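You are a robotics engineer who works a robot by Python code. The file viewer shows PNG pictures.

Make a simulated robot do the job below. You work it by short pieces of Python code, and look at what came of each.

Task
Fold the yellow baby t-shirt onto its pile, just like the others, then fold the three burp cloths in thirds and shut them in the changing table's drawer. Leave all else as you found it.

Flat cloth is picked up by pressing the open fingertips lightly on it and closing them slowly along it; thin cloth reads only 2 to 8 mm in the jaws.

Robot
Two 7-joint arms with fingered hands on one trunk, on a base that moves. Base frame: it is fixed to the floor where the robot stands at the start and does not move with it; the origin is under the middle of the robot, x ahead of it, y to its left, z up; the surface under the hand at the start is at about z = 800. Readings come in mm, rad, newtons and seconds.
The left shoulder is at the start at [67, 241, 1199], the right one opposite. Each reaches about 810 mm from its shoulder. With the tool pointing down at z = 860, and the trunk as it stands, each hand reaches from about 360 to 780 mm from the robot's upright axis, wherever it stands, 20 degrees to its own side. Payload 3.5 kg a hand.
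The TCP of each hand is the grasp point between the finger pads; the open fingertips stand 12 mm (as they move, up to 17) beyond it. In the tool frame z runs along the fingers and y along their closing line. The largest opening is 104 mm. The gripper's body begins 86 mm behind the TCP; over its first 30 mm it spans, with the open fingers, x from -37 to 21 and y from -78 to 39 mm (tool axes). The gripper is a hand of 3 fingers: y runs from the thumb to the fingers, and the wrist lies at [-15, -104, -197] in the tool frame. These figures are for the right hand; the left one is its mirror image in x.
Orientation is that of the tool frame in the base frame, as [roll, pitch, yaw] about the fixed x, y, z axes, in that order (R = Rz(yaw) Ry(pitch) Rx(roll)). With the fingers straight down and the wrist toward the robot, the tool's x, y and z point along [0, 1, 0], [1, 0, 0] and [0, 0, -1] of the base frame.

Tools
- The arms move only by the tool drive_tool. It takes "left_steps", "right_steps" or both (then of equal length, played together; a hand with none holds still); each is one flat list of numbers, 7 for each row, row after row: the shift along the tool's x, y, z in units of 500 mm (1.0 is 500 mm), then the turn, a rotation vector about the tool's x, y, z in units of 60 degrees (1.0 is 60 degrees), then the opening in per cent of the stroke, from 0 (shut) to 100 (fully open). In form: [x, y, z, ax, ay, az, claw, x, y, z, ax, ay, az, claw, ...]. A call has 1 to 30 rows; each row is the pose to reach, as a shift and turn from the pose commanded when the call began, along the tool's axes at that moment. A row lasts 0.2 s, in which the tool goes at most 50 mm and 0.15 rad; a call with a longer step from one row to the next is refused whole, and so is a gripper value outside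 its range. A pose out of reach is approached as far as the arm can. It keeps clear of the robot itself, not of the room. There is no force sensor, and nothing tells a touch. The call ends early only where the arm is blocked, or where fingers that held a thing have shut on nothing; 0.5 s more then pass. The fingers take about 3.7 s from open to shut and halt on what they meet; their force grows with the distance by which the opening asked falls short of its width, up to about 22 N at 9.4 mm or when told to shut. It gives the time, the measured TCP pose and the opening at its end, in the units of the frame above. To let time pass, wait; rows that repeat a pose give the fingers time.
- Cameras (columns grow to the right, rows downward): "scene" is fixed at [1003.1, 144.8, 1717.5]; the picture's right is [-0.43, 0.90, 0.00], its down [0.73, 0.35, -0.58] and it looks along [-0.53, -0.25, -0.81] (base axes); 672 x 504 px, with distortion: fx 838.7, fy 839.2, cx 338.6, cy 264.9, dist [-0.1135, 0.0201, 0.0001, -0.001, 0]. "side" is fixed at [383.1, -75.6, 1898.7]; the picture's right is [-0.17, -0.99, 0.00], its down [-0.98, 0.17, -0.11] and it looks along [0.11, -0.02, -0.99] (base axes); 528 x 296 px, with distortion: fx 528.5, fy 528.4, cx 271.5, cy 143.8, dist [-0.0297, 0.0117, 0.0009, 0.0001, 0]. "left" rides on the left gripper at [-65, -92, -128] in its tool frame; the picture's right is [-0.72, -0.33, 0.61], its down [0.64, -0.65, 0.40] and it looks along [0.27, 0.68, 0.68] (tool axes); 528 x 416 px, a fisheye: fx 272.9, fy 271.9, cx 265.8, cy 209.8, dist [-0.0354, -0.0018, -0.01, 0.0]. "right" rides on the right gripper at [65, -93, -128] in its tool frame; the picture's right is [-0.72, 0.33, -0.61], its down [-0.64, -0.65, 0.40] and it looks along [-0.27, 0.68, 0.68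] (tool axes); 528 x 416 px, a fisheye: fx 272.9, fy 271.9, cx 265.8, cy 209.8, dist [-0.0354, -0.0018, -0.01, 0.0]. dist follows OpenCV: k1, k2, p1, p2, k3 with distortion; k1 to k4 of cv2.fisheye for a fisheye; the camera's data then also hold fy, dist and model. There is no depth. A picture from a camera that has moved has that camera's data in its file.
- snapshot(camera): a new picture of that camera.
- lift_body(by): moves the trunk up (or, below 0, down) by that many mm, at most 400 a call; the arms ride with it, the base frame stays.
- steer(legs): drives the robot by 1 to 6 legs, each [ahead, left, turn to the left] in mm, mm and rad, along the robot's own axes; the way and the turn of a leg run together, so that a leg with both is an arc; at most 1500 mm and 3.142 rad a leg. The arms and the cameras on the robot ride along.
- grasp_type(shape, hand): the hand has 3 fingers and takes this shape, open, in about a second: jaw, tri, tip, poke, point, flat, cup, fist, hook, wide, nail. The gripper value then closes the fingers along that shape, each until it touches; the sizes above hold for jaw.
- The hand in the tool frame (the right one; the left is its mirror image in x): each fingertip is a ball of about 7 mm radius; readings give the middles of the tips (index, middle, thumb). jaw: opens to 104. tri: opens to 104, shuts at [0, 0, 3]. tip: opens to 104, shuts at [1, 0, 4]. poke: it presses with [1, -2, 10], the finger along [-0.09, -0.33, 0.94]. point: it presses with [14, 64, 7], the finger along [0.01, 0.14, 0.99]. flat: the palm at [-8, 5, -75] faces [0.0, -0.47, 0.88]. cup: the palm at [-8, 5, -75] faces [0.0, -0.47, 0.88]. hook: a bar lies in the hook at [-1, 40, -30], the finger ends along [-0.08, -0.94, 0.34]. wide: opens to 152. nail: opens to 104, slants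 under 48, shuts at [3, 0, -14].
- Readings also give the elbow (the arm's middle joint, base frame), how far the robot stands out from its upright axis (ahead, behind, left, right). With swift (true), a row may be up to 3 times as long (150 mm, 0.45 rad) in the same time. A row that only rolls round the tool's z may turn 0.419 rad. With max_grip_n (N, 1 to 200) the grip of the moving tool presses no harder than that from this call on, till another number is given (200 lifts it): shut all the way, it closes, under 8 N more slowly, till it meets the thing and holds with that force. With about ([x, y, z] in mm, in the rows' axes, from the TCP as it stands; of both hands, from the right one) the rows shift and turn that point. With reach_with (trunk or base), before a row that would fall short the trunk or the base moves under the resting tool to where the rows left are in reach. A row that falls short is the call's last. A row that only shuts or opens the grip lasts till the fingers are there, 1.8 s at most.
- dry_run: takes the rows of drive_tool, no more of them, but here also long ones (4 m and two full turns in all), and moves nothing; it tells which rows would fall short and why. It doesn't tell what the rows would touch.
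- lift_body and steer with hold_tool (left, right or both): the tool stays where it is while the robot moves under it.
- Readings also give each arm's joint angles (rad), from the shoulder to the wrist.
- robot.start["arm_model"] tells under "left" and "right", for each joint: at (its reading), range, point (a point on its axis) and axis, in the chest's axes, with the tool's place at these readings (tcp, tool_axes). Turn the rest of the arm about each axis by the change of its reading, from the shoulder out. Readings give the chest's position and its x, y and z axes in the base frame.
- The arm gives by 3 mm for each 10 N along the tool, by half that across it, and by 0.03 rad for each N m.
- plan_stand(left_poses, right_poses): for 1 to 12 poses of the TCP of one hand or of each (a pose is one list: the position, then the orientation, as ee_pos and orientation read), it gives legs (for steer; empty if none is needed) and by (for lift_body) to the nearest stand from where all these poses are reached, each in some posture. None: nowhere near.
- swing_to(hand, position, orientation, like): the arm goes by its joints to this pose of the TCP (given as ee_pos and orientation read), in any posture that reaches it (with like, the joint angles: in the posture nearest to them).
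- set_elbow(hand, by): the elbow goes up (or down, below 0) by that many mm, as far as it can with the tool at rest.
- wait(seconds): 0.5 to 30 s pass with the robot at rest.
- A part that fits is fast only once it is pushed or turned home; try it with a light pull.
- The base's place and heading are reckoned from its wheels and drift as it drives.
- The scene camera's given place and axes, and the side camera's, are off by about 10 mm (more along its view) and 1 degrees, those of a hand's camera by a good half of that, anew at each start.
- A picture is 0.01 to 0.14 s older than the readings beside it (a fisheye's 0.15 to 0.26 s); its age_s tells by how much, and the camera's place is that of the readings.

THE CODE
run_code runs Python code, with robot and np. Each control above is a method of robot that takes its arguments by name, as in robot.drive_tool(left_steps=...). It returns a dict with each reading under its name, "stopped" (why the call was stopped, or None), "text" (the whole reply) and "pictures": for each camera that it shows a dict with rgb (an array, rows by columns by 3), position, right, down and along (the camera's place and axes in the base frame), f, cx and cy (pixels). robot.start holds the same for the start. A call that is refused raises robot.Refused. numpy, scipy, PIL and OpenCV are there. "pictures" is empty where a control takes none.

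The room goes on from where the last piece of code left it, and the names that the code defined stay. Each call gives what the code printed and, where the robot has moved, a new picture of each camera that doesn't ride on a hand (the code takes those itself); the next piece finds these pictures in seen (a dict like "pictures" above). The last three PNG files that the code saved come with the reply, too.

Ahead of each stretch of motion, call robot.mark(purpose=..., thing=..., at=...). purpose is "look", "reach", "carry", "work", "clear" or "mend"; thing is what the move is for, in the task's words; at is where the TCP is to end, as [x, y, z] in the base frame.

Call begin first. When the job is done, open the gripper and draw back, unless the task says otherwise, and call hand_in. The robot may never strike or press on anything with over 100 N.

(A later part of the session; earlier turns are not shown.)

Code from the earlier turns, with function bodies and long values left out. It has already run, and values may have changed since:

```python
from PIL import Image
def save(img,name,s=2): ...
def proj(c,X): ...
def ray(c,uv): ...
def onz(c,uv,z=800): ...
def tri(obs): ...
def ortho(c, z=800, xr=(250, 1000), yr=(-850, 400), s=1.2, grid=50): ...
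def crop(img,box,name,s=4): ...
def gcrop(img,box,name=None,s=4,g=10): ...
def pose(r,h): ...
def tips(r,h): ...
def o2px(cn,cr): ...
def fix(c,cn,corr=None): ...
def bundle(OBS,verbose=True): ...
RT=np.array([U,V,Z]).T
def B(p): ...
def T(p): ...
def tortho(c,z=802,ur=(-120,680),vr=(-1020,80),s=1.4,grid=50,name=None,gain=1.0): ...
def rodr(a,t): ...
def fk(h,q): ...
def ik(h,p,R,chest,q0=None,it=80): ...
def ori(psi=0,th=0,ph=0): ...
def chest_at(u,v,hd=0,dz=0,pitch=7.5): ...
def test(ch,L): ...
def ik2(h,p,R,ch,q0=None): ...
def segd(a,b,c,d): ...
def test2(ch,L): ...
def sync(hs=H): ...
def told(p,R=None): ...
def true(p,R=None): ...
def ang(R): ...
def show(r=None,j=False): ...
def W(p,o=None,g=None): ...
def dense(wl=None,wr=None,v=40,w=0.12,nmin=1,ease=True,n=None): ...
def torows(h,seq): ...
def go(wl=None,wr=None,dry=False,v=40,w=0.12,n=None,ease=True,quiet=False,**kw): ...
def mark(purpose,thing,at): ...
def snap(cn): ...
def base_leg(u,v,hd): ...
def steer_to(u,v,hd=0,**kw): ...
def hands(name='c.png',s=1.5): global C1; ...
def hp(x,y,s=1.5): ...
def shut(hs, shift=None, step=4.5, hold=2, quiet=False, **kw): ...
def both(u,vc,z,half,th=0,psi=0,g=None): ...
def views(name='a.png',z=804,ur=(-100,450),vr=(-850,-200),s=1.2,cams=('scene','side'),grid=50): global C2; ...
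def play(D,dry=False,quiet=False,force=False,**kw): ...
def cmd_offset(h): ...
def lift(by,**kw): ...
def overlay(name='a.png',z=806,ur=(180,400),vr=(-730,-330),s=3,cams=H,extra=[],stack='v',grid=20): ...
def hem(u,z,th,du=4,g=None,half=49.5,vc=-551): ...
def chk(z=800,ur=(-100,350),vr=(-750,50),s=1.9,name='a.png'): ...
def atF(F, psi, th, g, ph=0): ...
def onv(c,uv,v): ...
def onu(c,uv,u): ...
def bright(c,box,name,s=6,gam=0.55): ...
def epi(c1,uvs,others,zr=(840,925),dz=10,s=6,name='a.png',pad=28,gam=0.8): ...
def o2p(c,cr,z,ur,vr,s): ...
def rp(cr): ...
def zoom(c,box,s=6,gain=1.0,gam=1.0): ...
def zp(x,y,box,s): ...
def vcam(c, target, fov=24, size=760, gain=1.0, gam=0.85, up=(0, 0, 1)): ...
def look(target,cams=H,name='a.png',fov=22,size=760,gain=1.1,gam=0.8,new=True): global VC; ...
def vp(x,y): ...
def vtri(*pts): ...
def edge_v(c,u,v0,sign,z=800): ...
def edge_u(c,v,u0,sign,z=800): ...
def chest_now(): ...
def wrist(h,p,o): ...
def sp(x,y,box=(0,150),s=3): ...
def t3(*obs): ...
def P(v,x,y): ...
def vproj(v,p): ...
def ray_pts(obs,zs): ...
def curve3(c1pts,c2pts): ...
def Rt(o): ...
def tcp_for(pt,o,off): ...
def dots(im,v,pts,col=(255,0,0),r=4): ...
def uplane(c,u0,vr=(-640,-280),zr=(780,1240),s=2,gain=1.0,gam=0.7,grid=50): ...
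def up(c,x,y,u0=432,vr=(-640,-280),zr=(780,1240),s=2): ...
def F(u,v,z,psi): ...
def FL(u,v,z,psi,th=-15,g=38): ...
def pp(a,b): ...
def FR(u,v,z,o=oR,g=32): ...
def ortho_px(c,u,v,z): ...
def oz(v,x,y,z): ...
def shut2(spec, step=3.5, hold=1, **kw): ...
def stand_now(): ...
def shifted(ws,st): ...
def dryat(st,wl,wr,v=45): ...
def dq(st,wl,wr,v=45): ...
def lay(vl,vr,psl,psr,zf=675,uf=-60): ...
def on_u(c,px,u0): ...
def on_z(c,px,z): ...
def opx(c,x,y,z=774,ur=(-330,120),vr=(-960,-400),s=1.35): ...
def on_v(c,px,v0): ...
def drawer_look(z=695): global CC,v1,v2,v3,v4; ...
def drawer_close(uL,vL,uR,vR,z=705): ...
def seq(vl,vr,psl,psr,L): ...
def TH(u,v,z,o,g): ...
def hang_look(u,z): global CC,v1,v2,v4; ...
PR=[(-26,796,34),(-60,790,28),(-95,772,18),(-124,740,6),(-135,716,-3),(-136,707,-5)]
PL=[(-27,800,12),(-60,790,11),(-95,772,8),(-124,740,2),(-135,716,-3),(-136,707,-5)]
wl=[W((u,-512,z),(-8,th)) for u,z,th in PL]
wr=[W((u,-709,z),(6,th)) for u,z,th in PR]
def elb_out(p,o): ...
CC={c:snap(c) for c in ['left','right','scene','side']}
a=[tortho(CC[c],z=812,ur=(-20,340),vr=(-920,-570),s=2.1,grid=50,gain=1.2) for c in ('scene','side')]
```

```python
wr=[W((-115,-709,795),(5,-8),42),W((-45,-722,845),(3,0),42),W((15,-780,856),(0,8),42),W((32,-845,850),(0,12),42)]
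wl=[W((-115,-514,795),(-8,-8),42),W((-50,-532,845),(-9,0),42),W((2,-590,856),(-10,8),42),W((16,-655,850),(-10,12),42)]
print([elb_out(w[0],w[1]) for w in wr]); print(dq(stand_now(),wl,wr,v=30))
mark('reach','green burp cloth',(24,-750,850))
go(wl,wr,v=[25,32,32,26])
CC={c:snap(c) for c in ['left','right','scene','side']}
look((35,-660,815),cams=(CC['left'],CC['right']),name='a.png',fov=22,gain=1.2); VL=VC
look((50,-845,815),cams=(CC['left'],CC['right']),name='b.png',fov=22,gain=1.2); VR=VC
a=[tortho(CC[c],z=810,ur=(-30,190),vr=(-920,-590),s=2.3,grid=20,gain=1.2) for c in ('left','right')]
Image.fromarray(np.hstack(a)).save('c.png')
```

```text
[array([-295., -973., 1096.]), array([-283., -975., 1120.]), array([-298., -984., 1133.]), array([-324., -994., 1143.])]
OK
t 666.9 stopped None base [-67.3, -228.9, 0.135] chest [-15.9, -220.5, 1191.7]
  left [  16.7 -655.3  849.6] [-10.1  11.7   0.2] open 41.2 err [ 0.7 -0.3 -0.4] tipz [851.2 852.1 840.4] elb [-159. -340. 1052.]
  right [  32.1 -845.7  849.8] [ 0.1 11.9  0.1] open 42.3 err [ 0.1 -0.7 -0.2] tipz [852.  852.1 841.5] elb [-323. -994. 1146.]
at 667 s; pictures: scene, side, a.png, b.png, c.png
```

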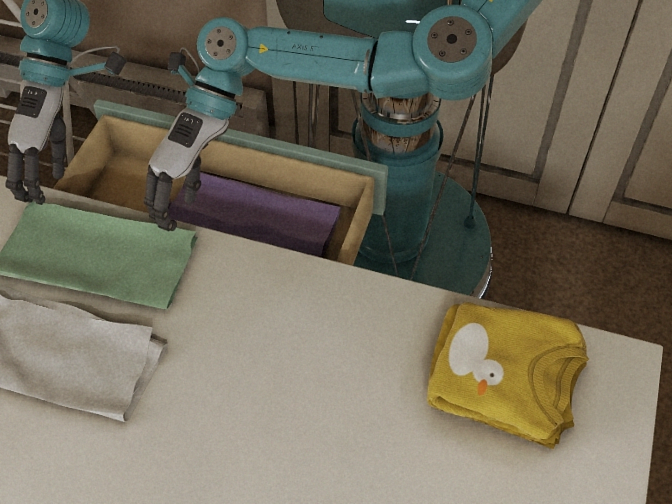

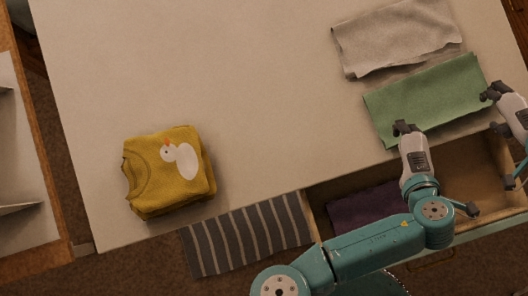

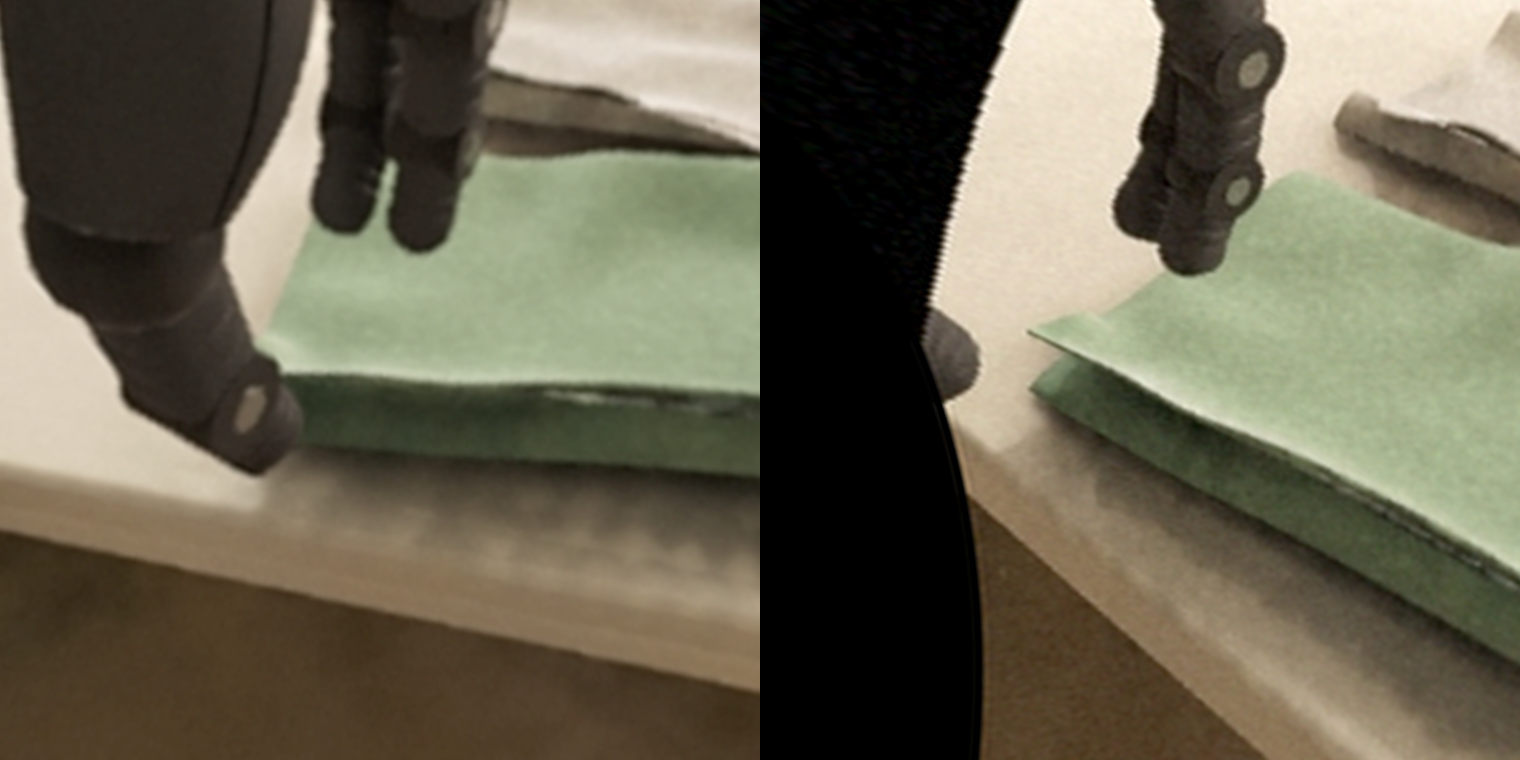

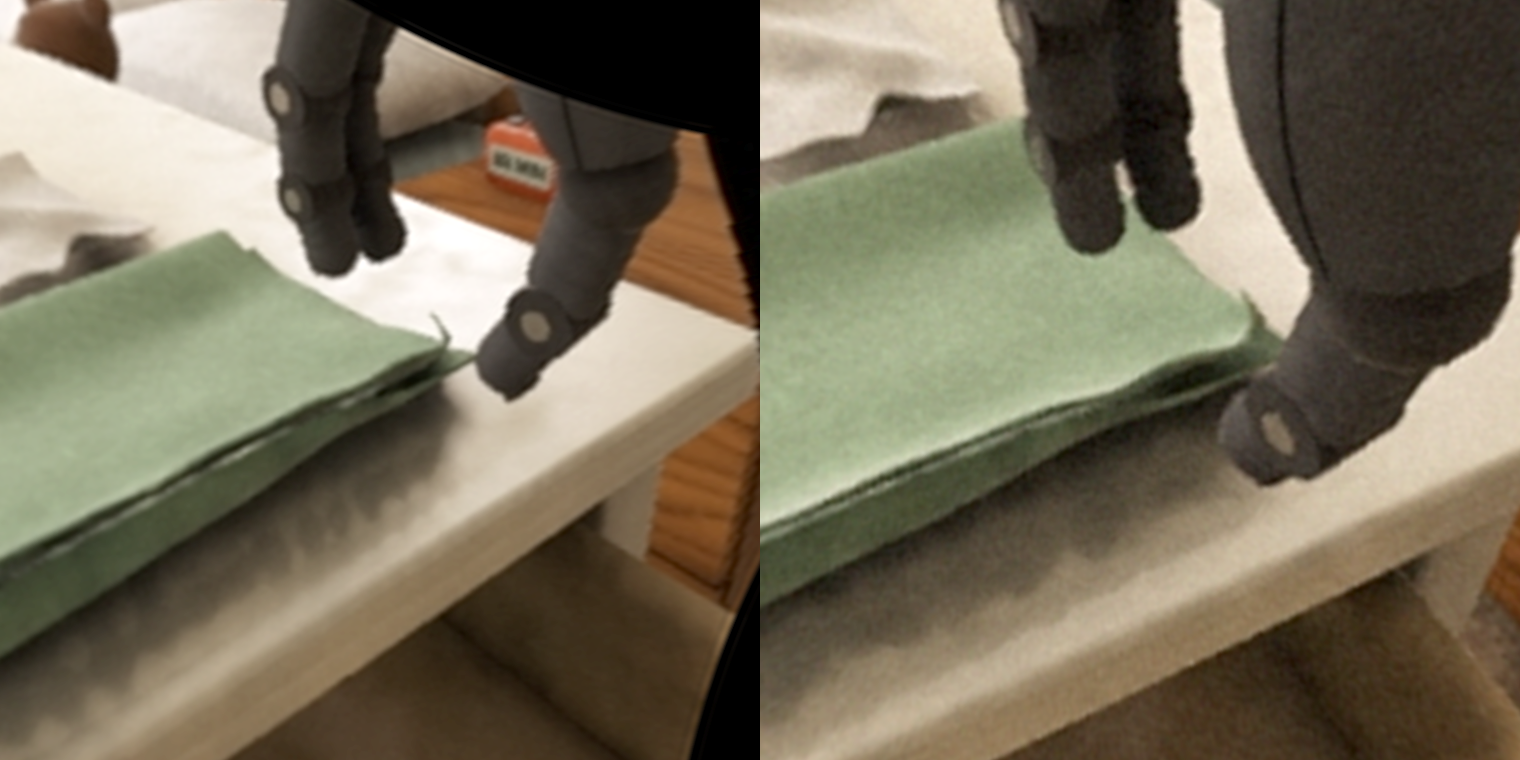

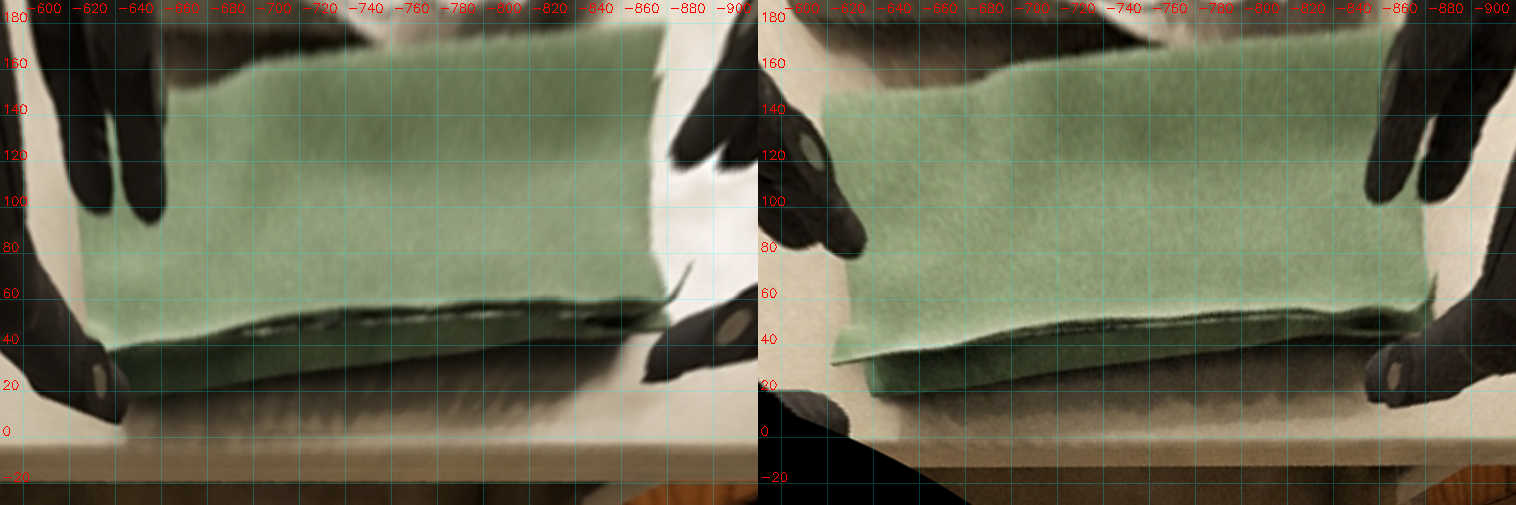

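```python
import inspect
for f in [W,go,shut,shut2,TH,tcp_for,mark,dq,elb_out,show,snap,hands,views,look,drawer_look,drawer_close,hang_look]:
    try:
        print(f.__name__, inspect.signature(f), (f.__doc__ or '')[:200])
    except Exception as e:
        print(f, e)
show()
```

```text
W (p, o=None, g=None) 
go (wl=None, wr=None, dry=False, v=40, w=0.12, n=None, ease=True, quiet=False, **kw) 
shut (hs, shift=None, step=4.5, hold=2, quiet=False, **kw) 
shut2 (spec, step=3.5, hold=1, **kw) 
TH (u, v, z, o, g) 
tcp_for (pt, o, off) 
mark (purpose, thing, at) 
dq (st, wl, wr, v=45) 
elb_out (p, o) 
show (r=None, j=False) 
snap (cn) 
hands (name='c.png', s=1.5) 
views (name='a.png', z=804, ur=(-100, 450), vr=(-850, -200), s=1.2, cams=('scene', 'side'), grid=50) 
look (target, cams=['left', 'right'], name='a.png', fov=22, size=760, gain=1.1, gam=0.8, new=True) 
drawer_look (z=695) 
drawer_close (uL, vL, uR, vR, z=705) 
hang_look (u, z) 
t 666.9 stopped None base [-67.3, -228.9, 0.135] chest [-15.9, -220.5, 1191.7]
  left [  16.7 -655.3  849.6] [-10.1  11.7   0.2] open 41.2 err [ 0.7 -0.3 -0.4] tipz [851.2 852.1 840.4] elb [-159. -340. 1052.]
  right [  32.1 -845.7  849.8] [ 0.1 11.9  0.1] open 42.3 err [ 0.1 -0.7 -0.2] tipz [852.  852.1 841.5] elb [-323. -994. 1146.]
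at 667 s; pictures: none, as the robot has not moved
```

```python
views('a.png',z=810,ur=(-280,400),vr=(-950,-400),s=1.3)
hands('c.png')
```

```text
at 667 s; pictures: a.png, c.png
```

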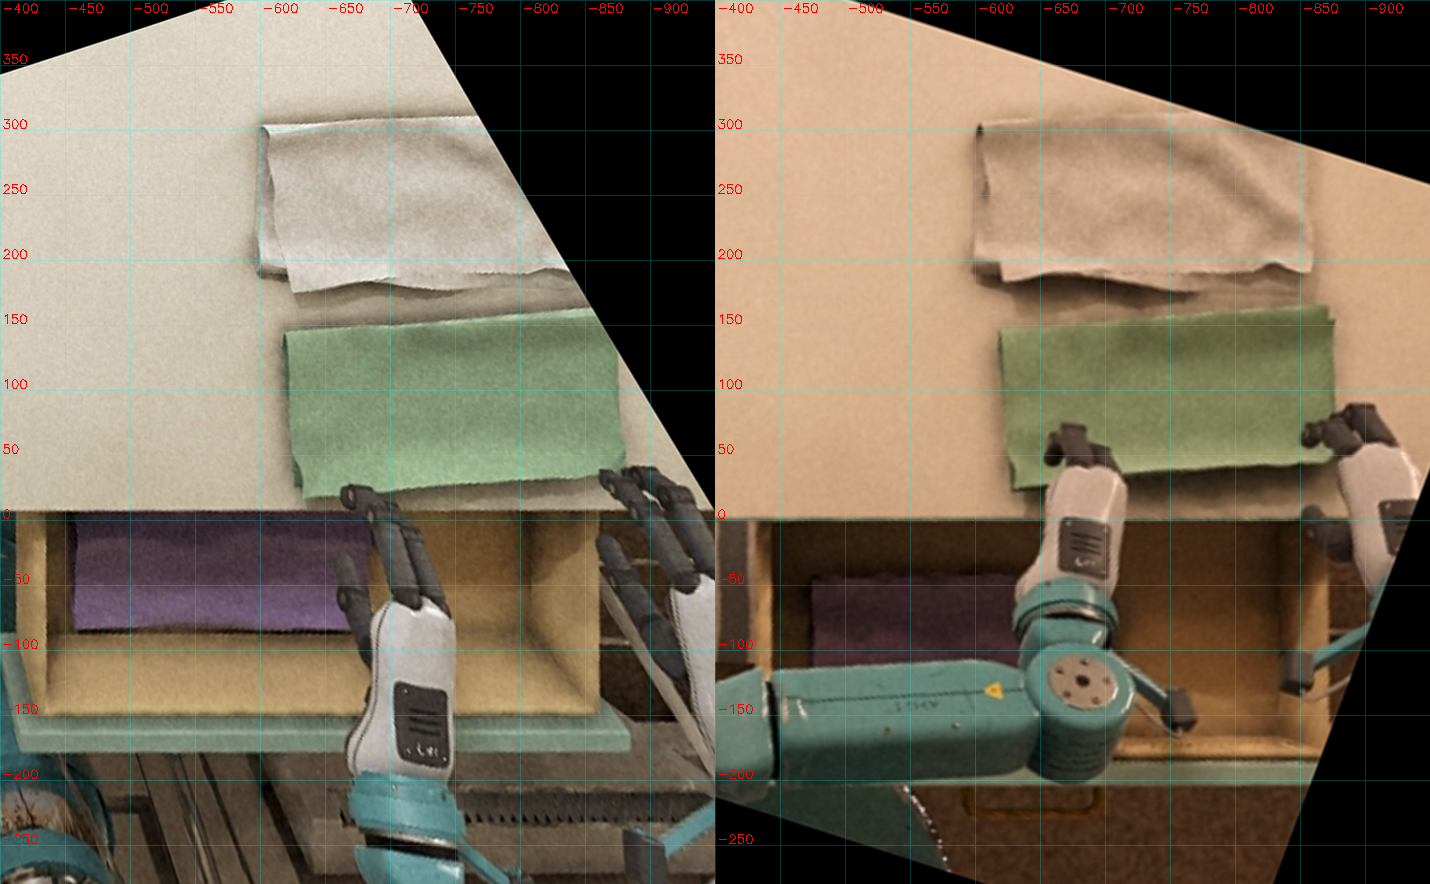

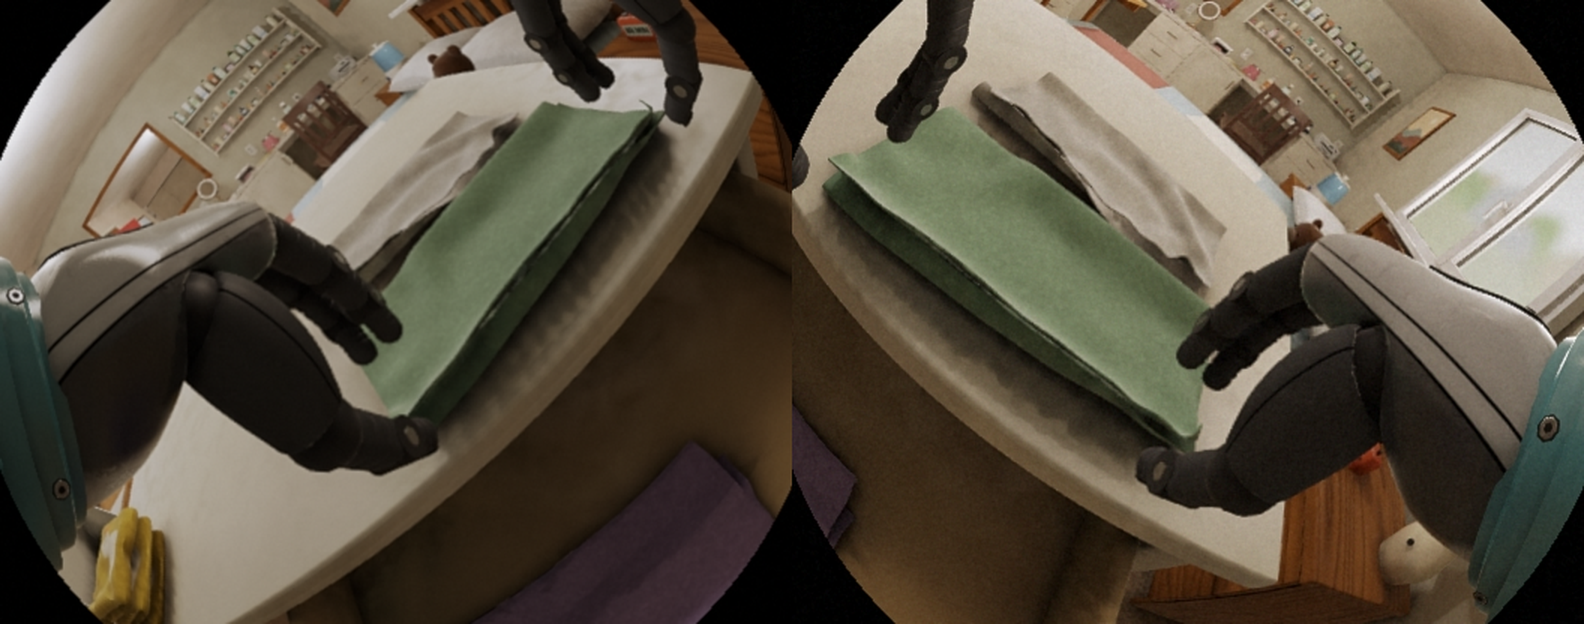

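```python
oL=(-8,20); oR=(1,20)
wl=[TH(3,-652,822,oL,41),TH(7,-652,808.7,oL,41)]
wr=[TH(25,-846,822,oR,41),TH(30,-846,808.7,oR,41)]
print(wl,wr)
print([elb_out(w[0],w[1]) for w in wr])
print(dq(stand_now(),wl,wr))
```

```text
[(array([  28.4585515 , -655.57796608,  834.12408097]), (-8, 20), 41), (array([  32.4585515 , -655.57796608,  820.82408097]), (-8, 20), 41)] [(array([  50.70483169, -845.55132049,  834.12408097]), (1, 20), 41), (array([  55.70483169, -845.55132049,  820.82408097]), (1, 20), 41)]
[array([-318., -989., 1129.]), array([-311., -986., 1121.])]
OK
at 667 s; pictures: scene, side
```

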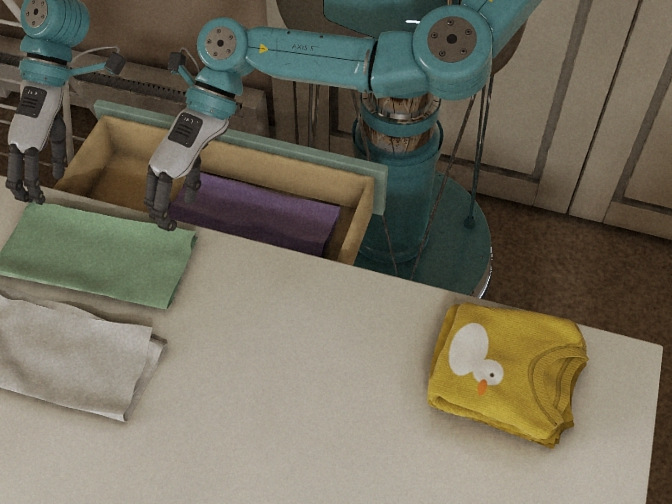

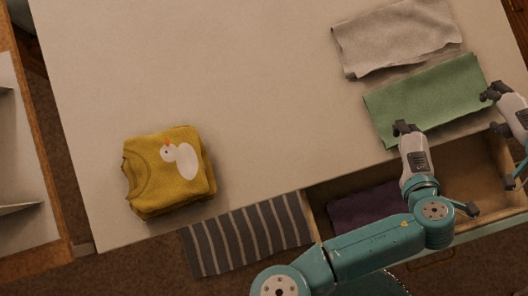

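```python
mark('reach','green burp cloth',wr[-1][0])
go(wl,wr,v=[14,9])
def pair_look(pL,pR,fov=14,name='a.png',gain=1.4,gam=0.75):
    global CC,vL,vR
    CC={c:snap(c) for c in ['left','right']}
    a,vL=vcam(CC['right'],pL,fov,760,gain,gam); b,vR=vcam(CC['left'],pR,fov,760,gain,gam)
    Image.fromarray(np.hstack([a,b])).save(name)
def own_look(pL,pR,fov=24,name='b.png',gain=1.5,gam=0.75):
    global wL,wR
    a,wL=vcam(CC['left'],pL,fov,760,gain,gam); b,wR=vcam(CC['right'],pR,fov,760,gain,gam)
    Image.fromarray(np.hstack([a,b])).save(name)
pair_look((30,-655,815),(52,-846,815)); own_look((30,-655,815),(52,-846,815))
```

```text
t 668.6 stopped None base [-67.3, -228.9, 0.135] chest [-16.7, -220.2, 1191.4]
  left [  32.1 -655.5  822.3] [-7.9 19.8 -0.1] open 39.8 err [-0.3  0.1  1.5] tipz [827.9 828.7 810.2] elb [-183. -347. 1020.]
  right [  55.3 -845.6  822.2] [ 1.  19.7 -0. ] open 40.2 err [-0.4 -0.   1.4] tipz [828.1 828.3 810.1] elb [-313. -986. 1120.]
at 669 s; pictures: scene, side, a.png, b.png
```

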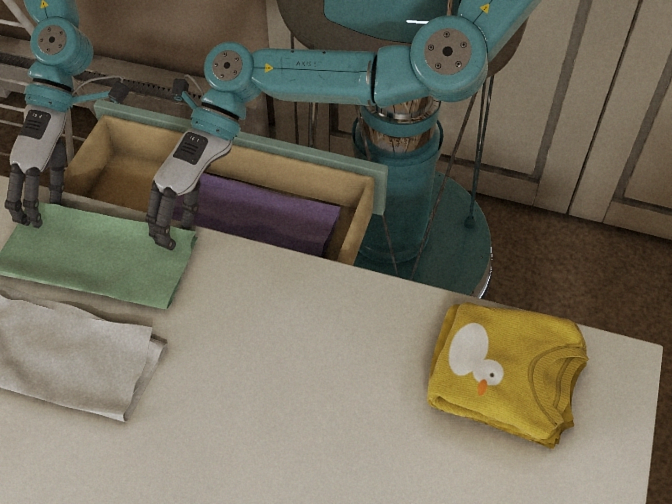

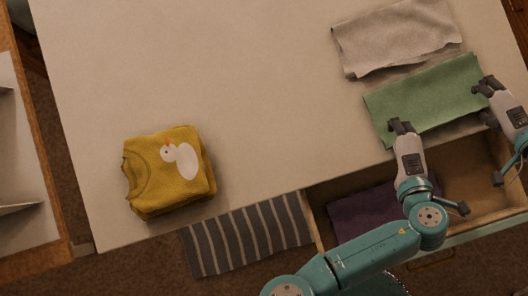

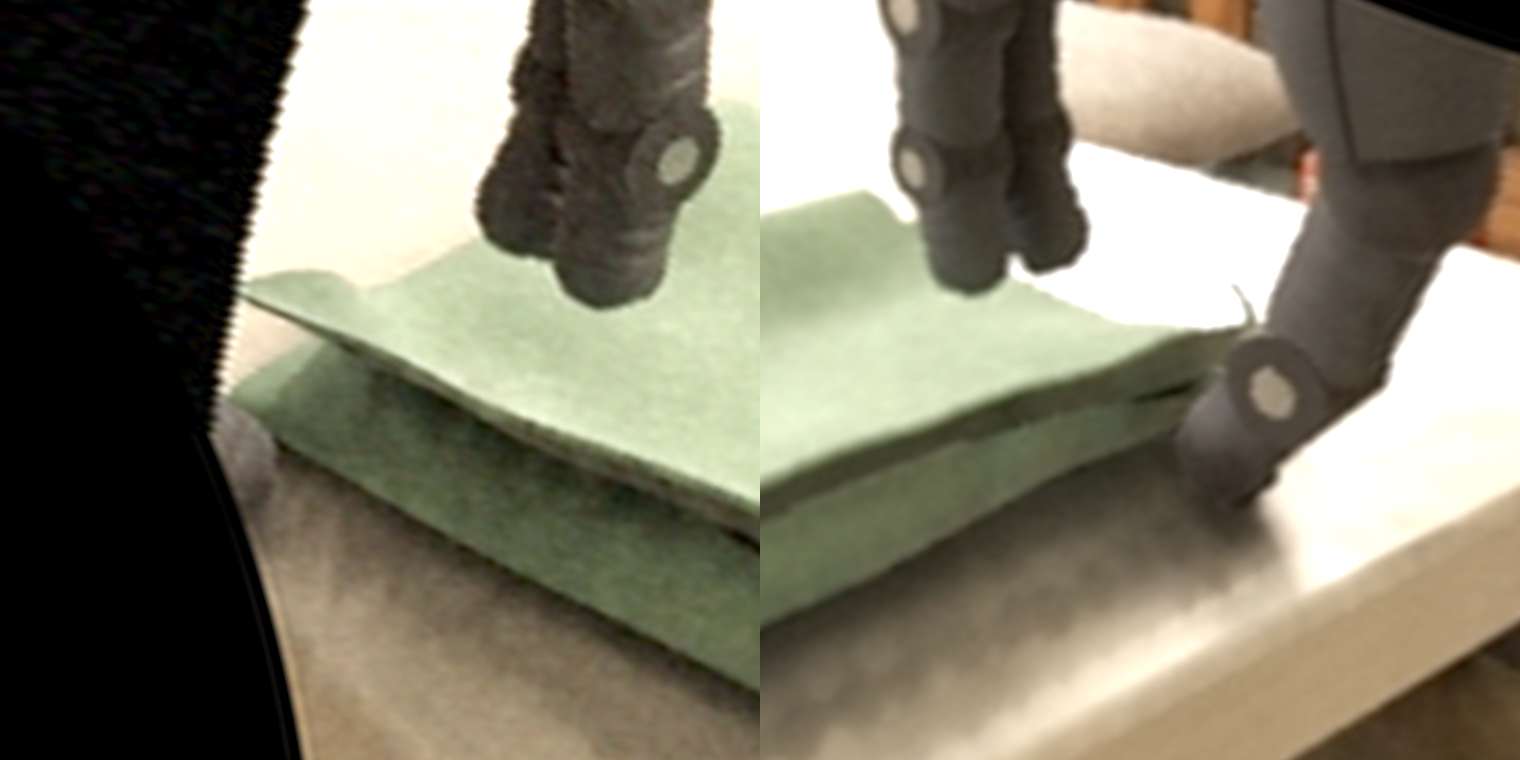

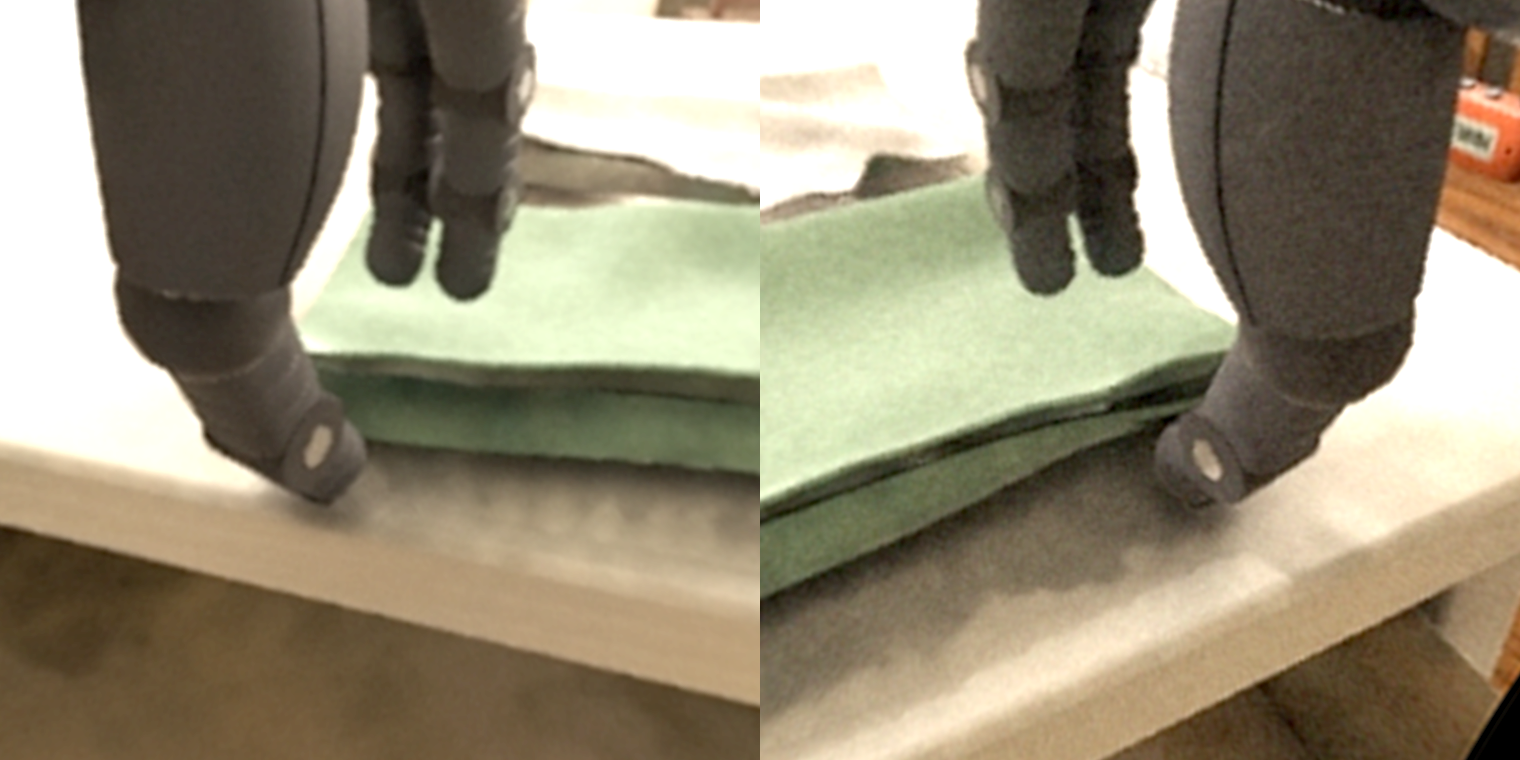

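```python
oL=(-8,15); oR=(1,15)
wl=[TH(24,-652,808.8,oL,41)]
wr=[TH(49,-845,808.8,oR,41)]
mark('reach','green burp cloth',wr[-1][0])
go(wl,wr,v=5)
pair_look((40,-655,815),(62,-846,815),gain=1.2); own_look((40,-655,815),(62,-846,815),gain=1.3)
```

```text
t 670.2 stopped None base [-67.3, -229.0, 0.135] chest [-16.2, -220.4, 1190.5]
  left [  49.8 -656.3  820. ] [-8.3 15.  -0.2] open 41.2 err [-0.6 -0.6  1.4] tipz [823.3 824.  809.9] elb [-179. -355. 1030.]
  right [  75.7 -844.5  819.3] [ 1.  15.1  0.1] open 42.3 err [0.  0.  0.7] tipz [823.  823.2 809.3] elb [-287. -978. 1125.]
at 670 s; pictures: scene, side, a.png, b.png
```

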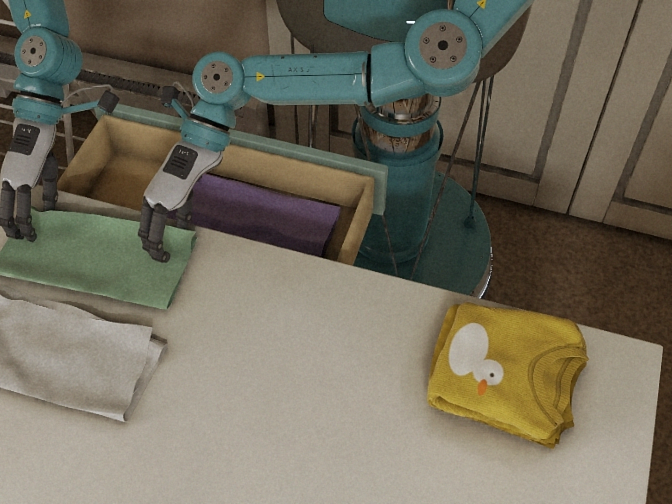

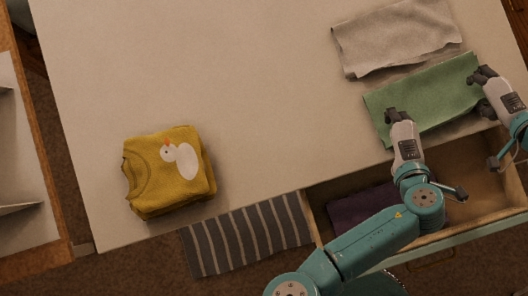

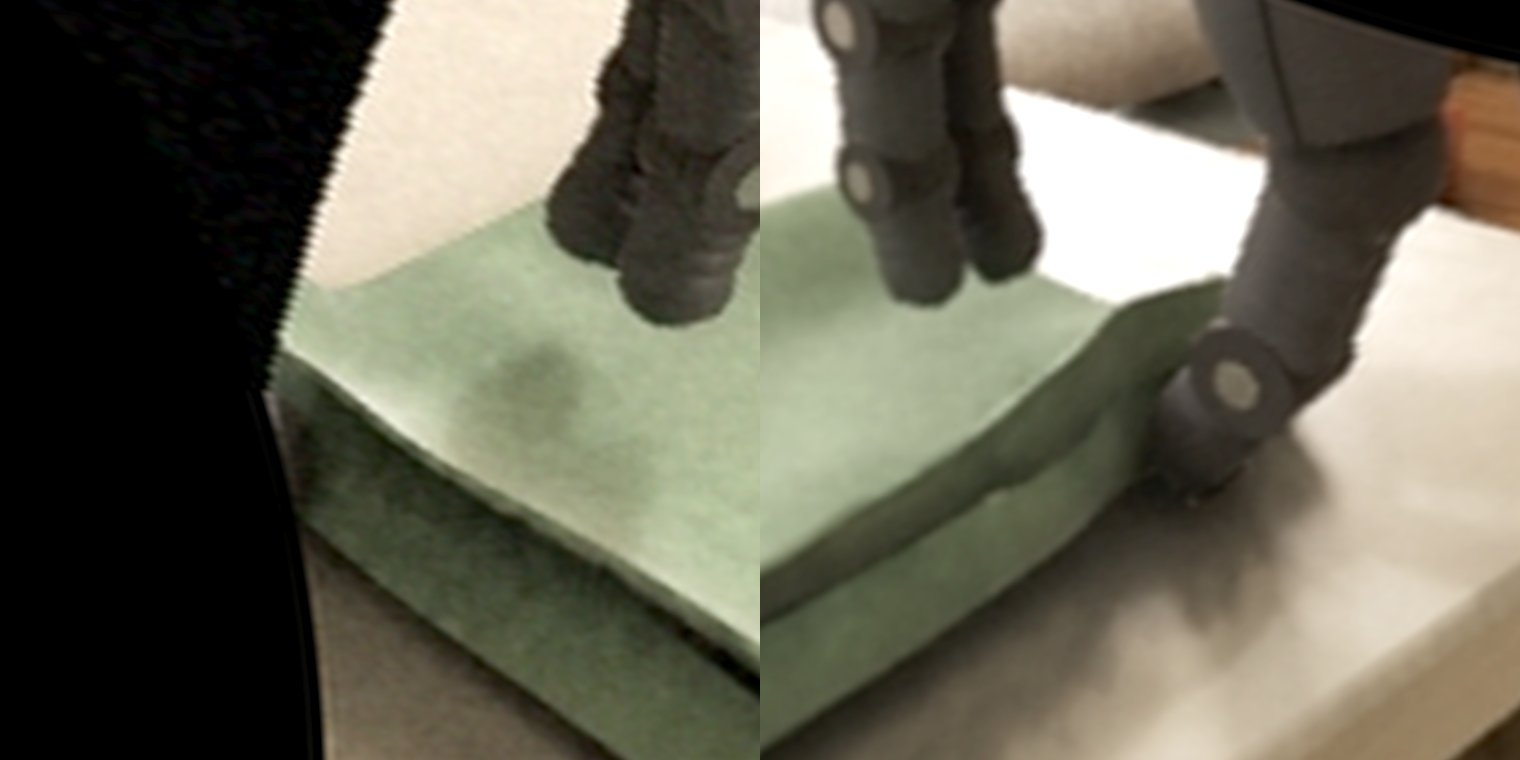

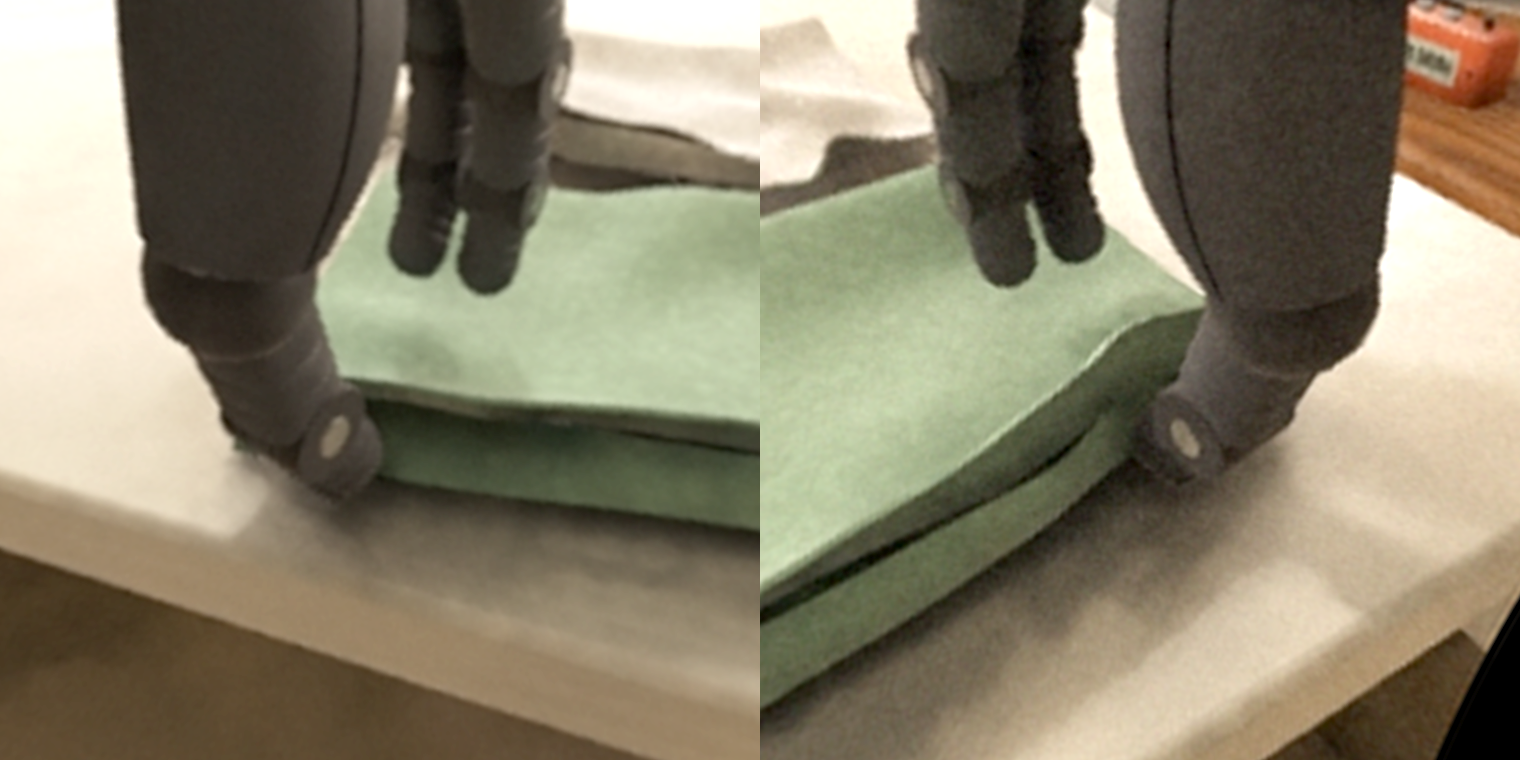

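```python
look((35,-640,812),cams=('scene','side'),name='a.png',fov=12,gain=1.5,gam=0.75)
a,vv=vcam(CC['right'],(30,-670,812),10,760,1.8,0.7); b,vv2=vcam(CC['left'],(30,-655,812),12,760,1.8,0.7)
Image.fromarray(np.hstack([a,b])).save('b.png')
```

```text
at 670 s; pictures: a.png, b.png
```

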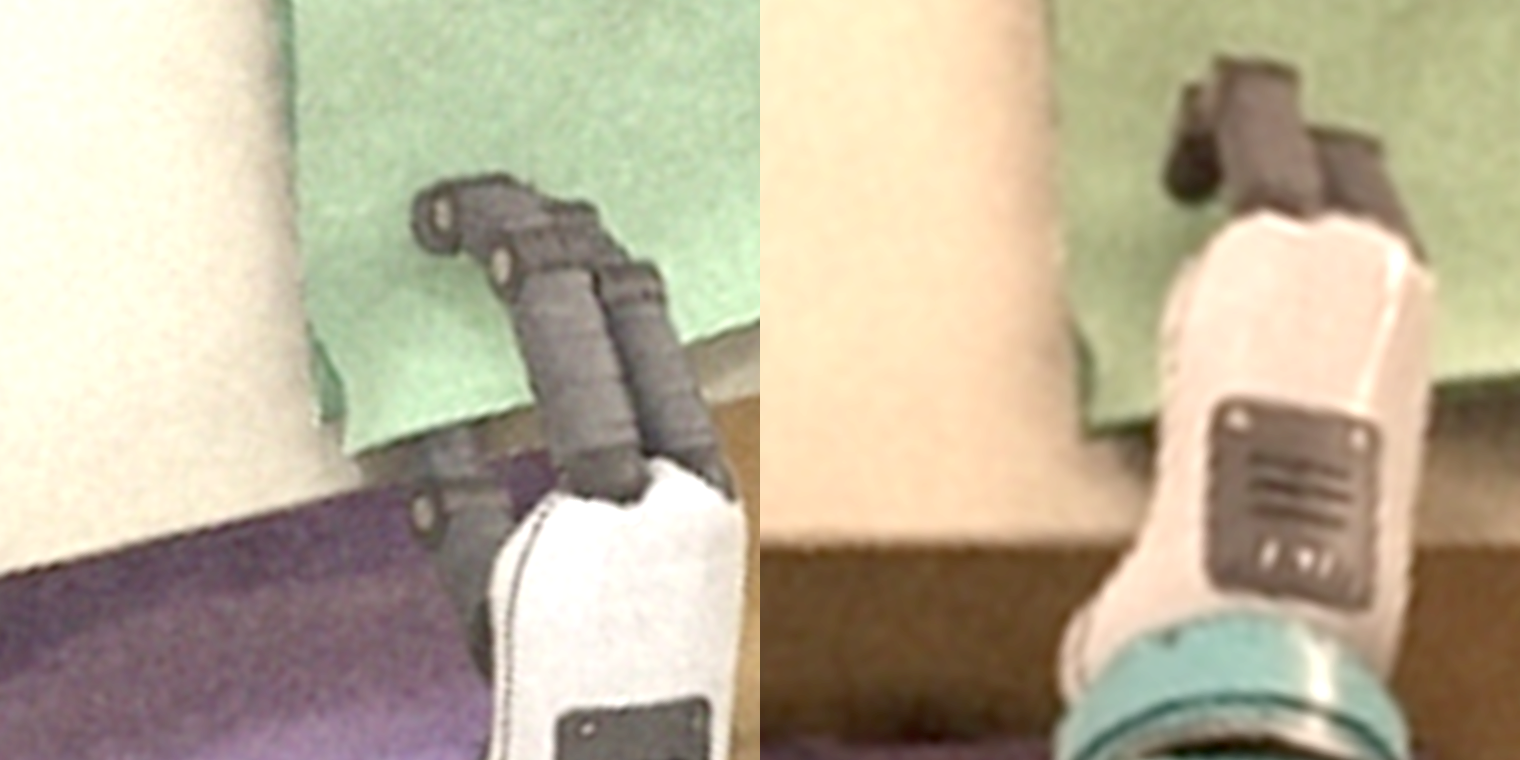

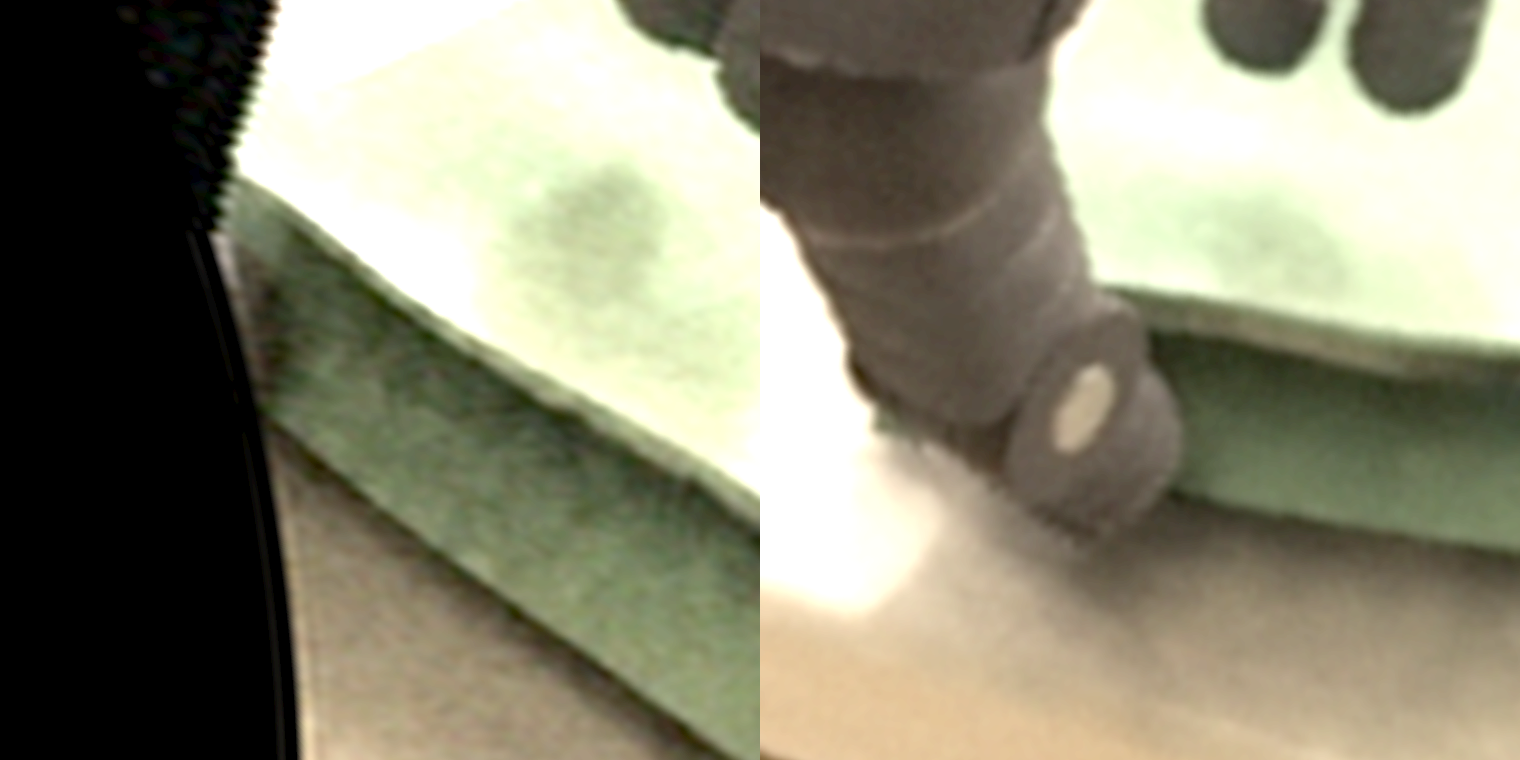

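```python
oL=(-8,12)
wl=[TH(33,-652,807.6,oL,41)]
mark('reach','green burp cloth',wl[-1][0])
go(wl,None,v=4)
CC={c:snap(c) for c in ['left','right']}
a,vv=vcam(CC['right'],(40,-665,814),12,760,1.5,0.7); b,vv2=vcam(CC['left'],(40,-655,814),16,760,1.5,0.7)
Image.fromarray(np.hstack([a,b])).save('b.png')
look((40,-640,812),cams=('scene','side'),name='a.png',fov=12,gain=1.5,gam=0.75)
```

```text
t 671.5 stopped None base [-67.2, -228.9, 0.135] chest [-16.3, -220.3, 1190.5]
  left [  59.2 -656.7  818. ] [-8.1 12.  -0.2] open 42.3 err [-0.7 -1.   2. ] tipz [819.8 820.5 809.7] elb [-180. -365. 1038.]
  right [  76.  -844.4  820. ] [ 1.2 15.1  0.1] open 40.9 err [0.3 0.1 1.4] tipz [823.7 823.9 810. ] elb [-286. -978. 1126.]
at 671 s; pictures: scene, side, b.png, a.png
```

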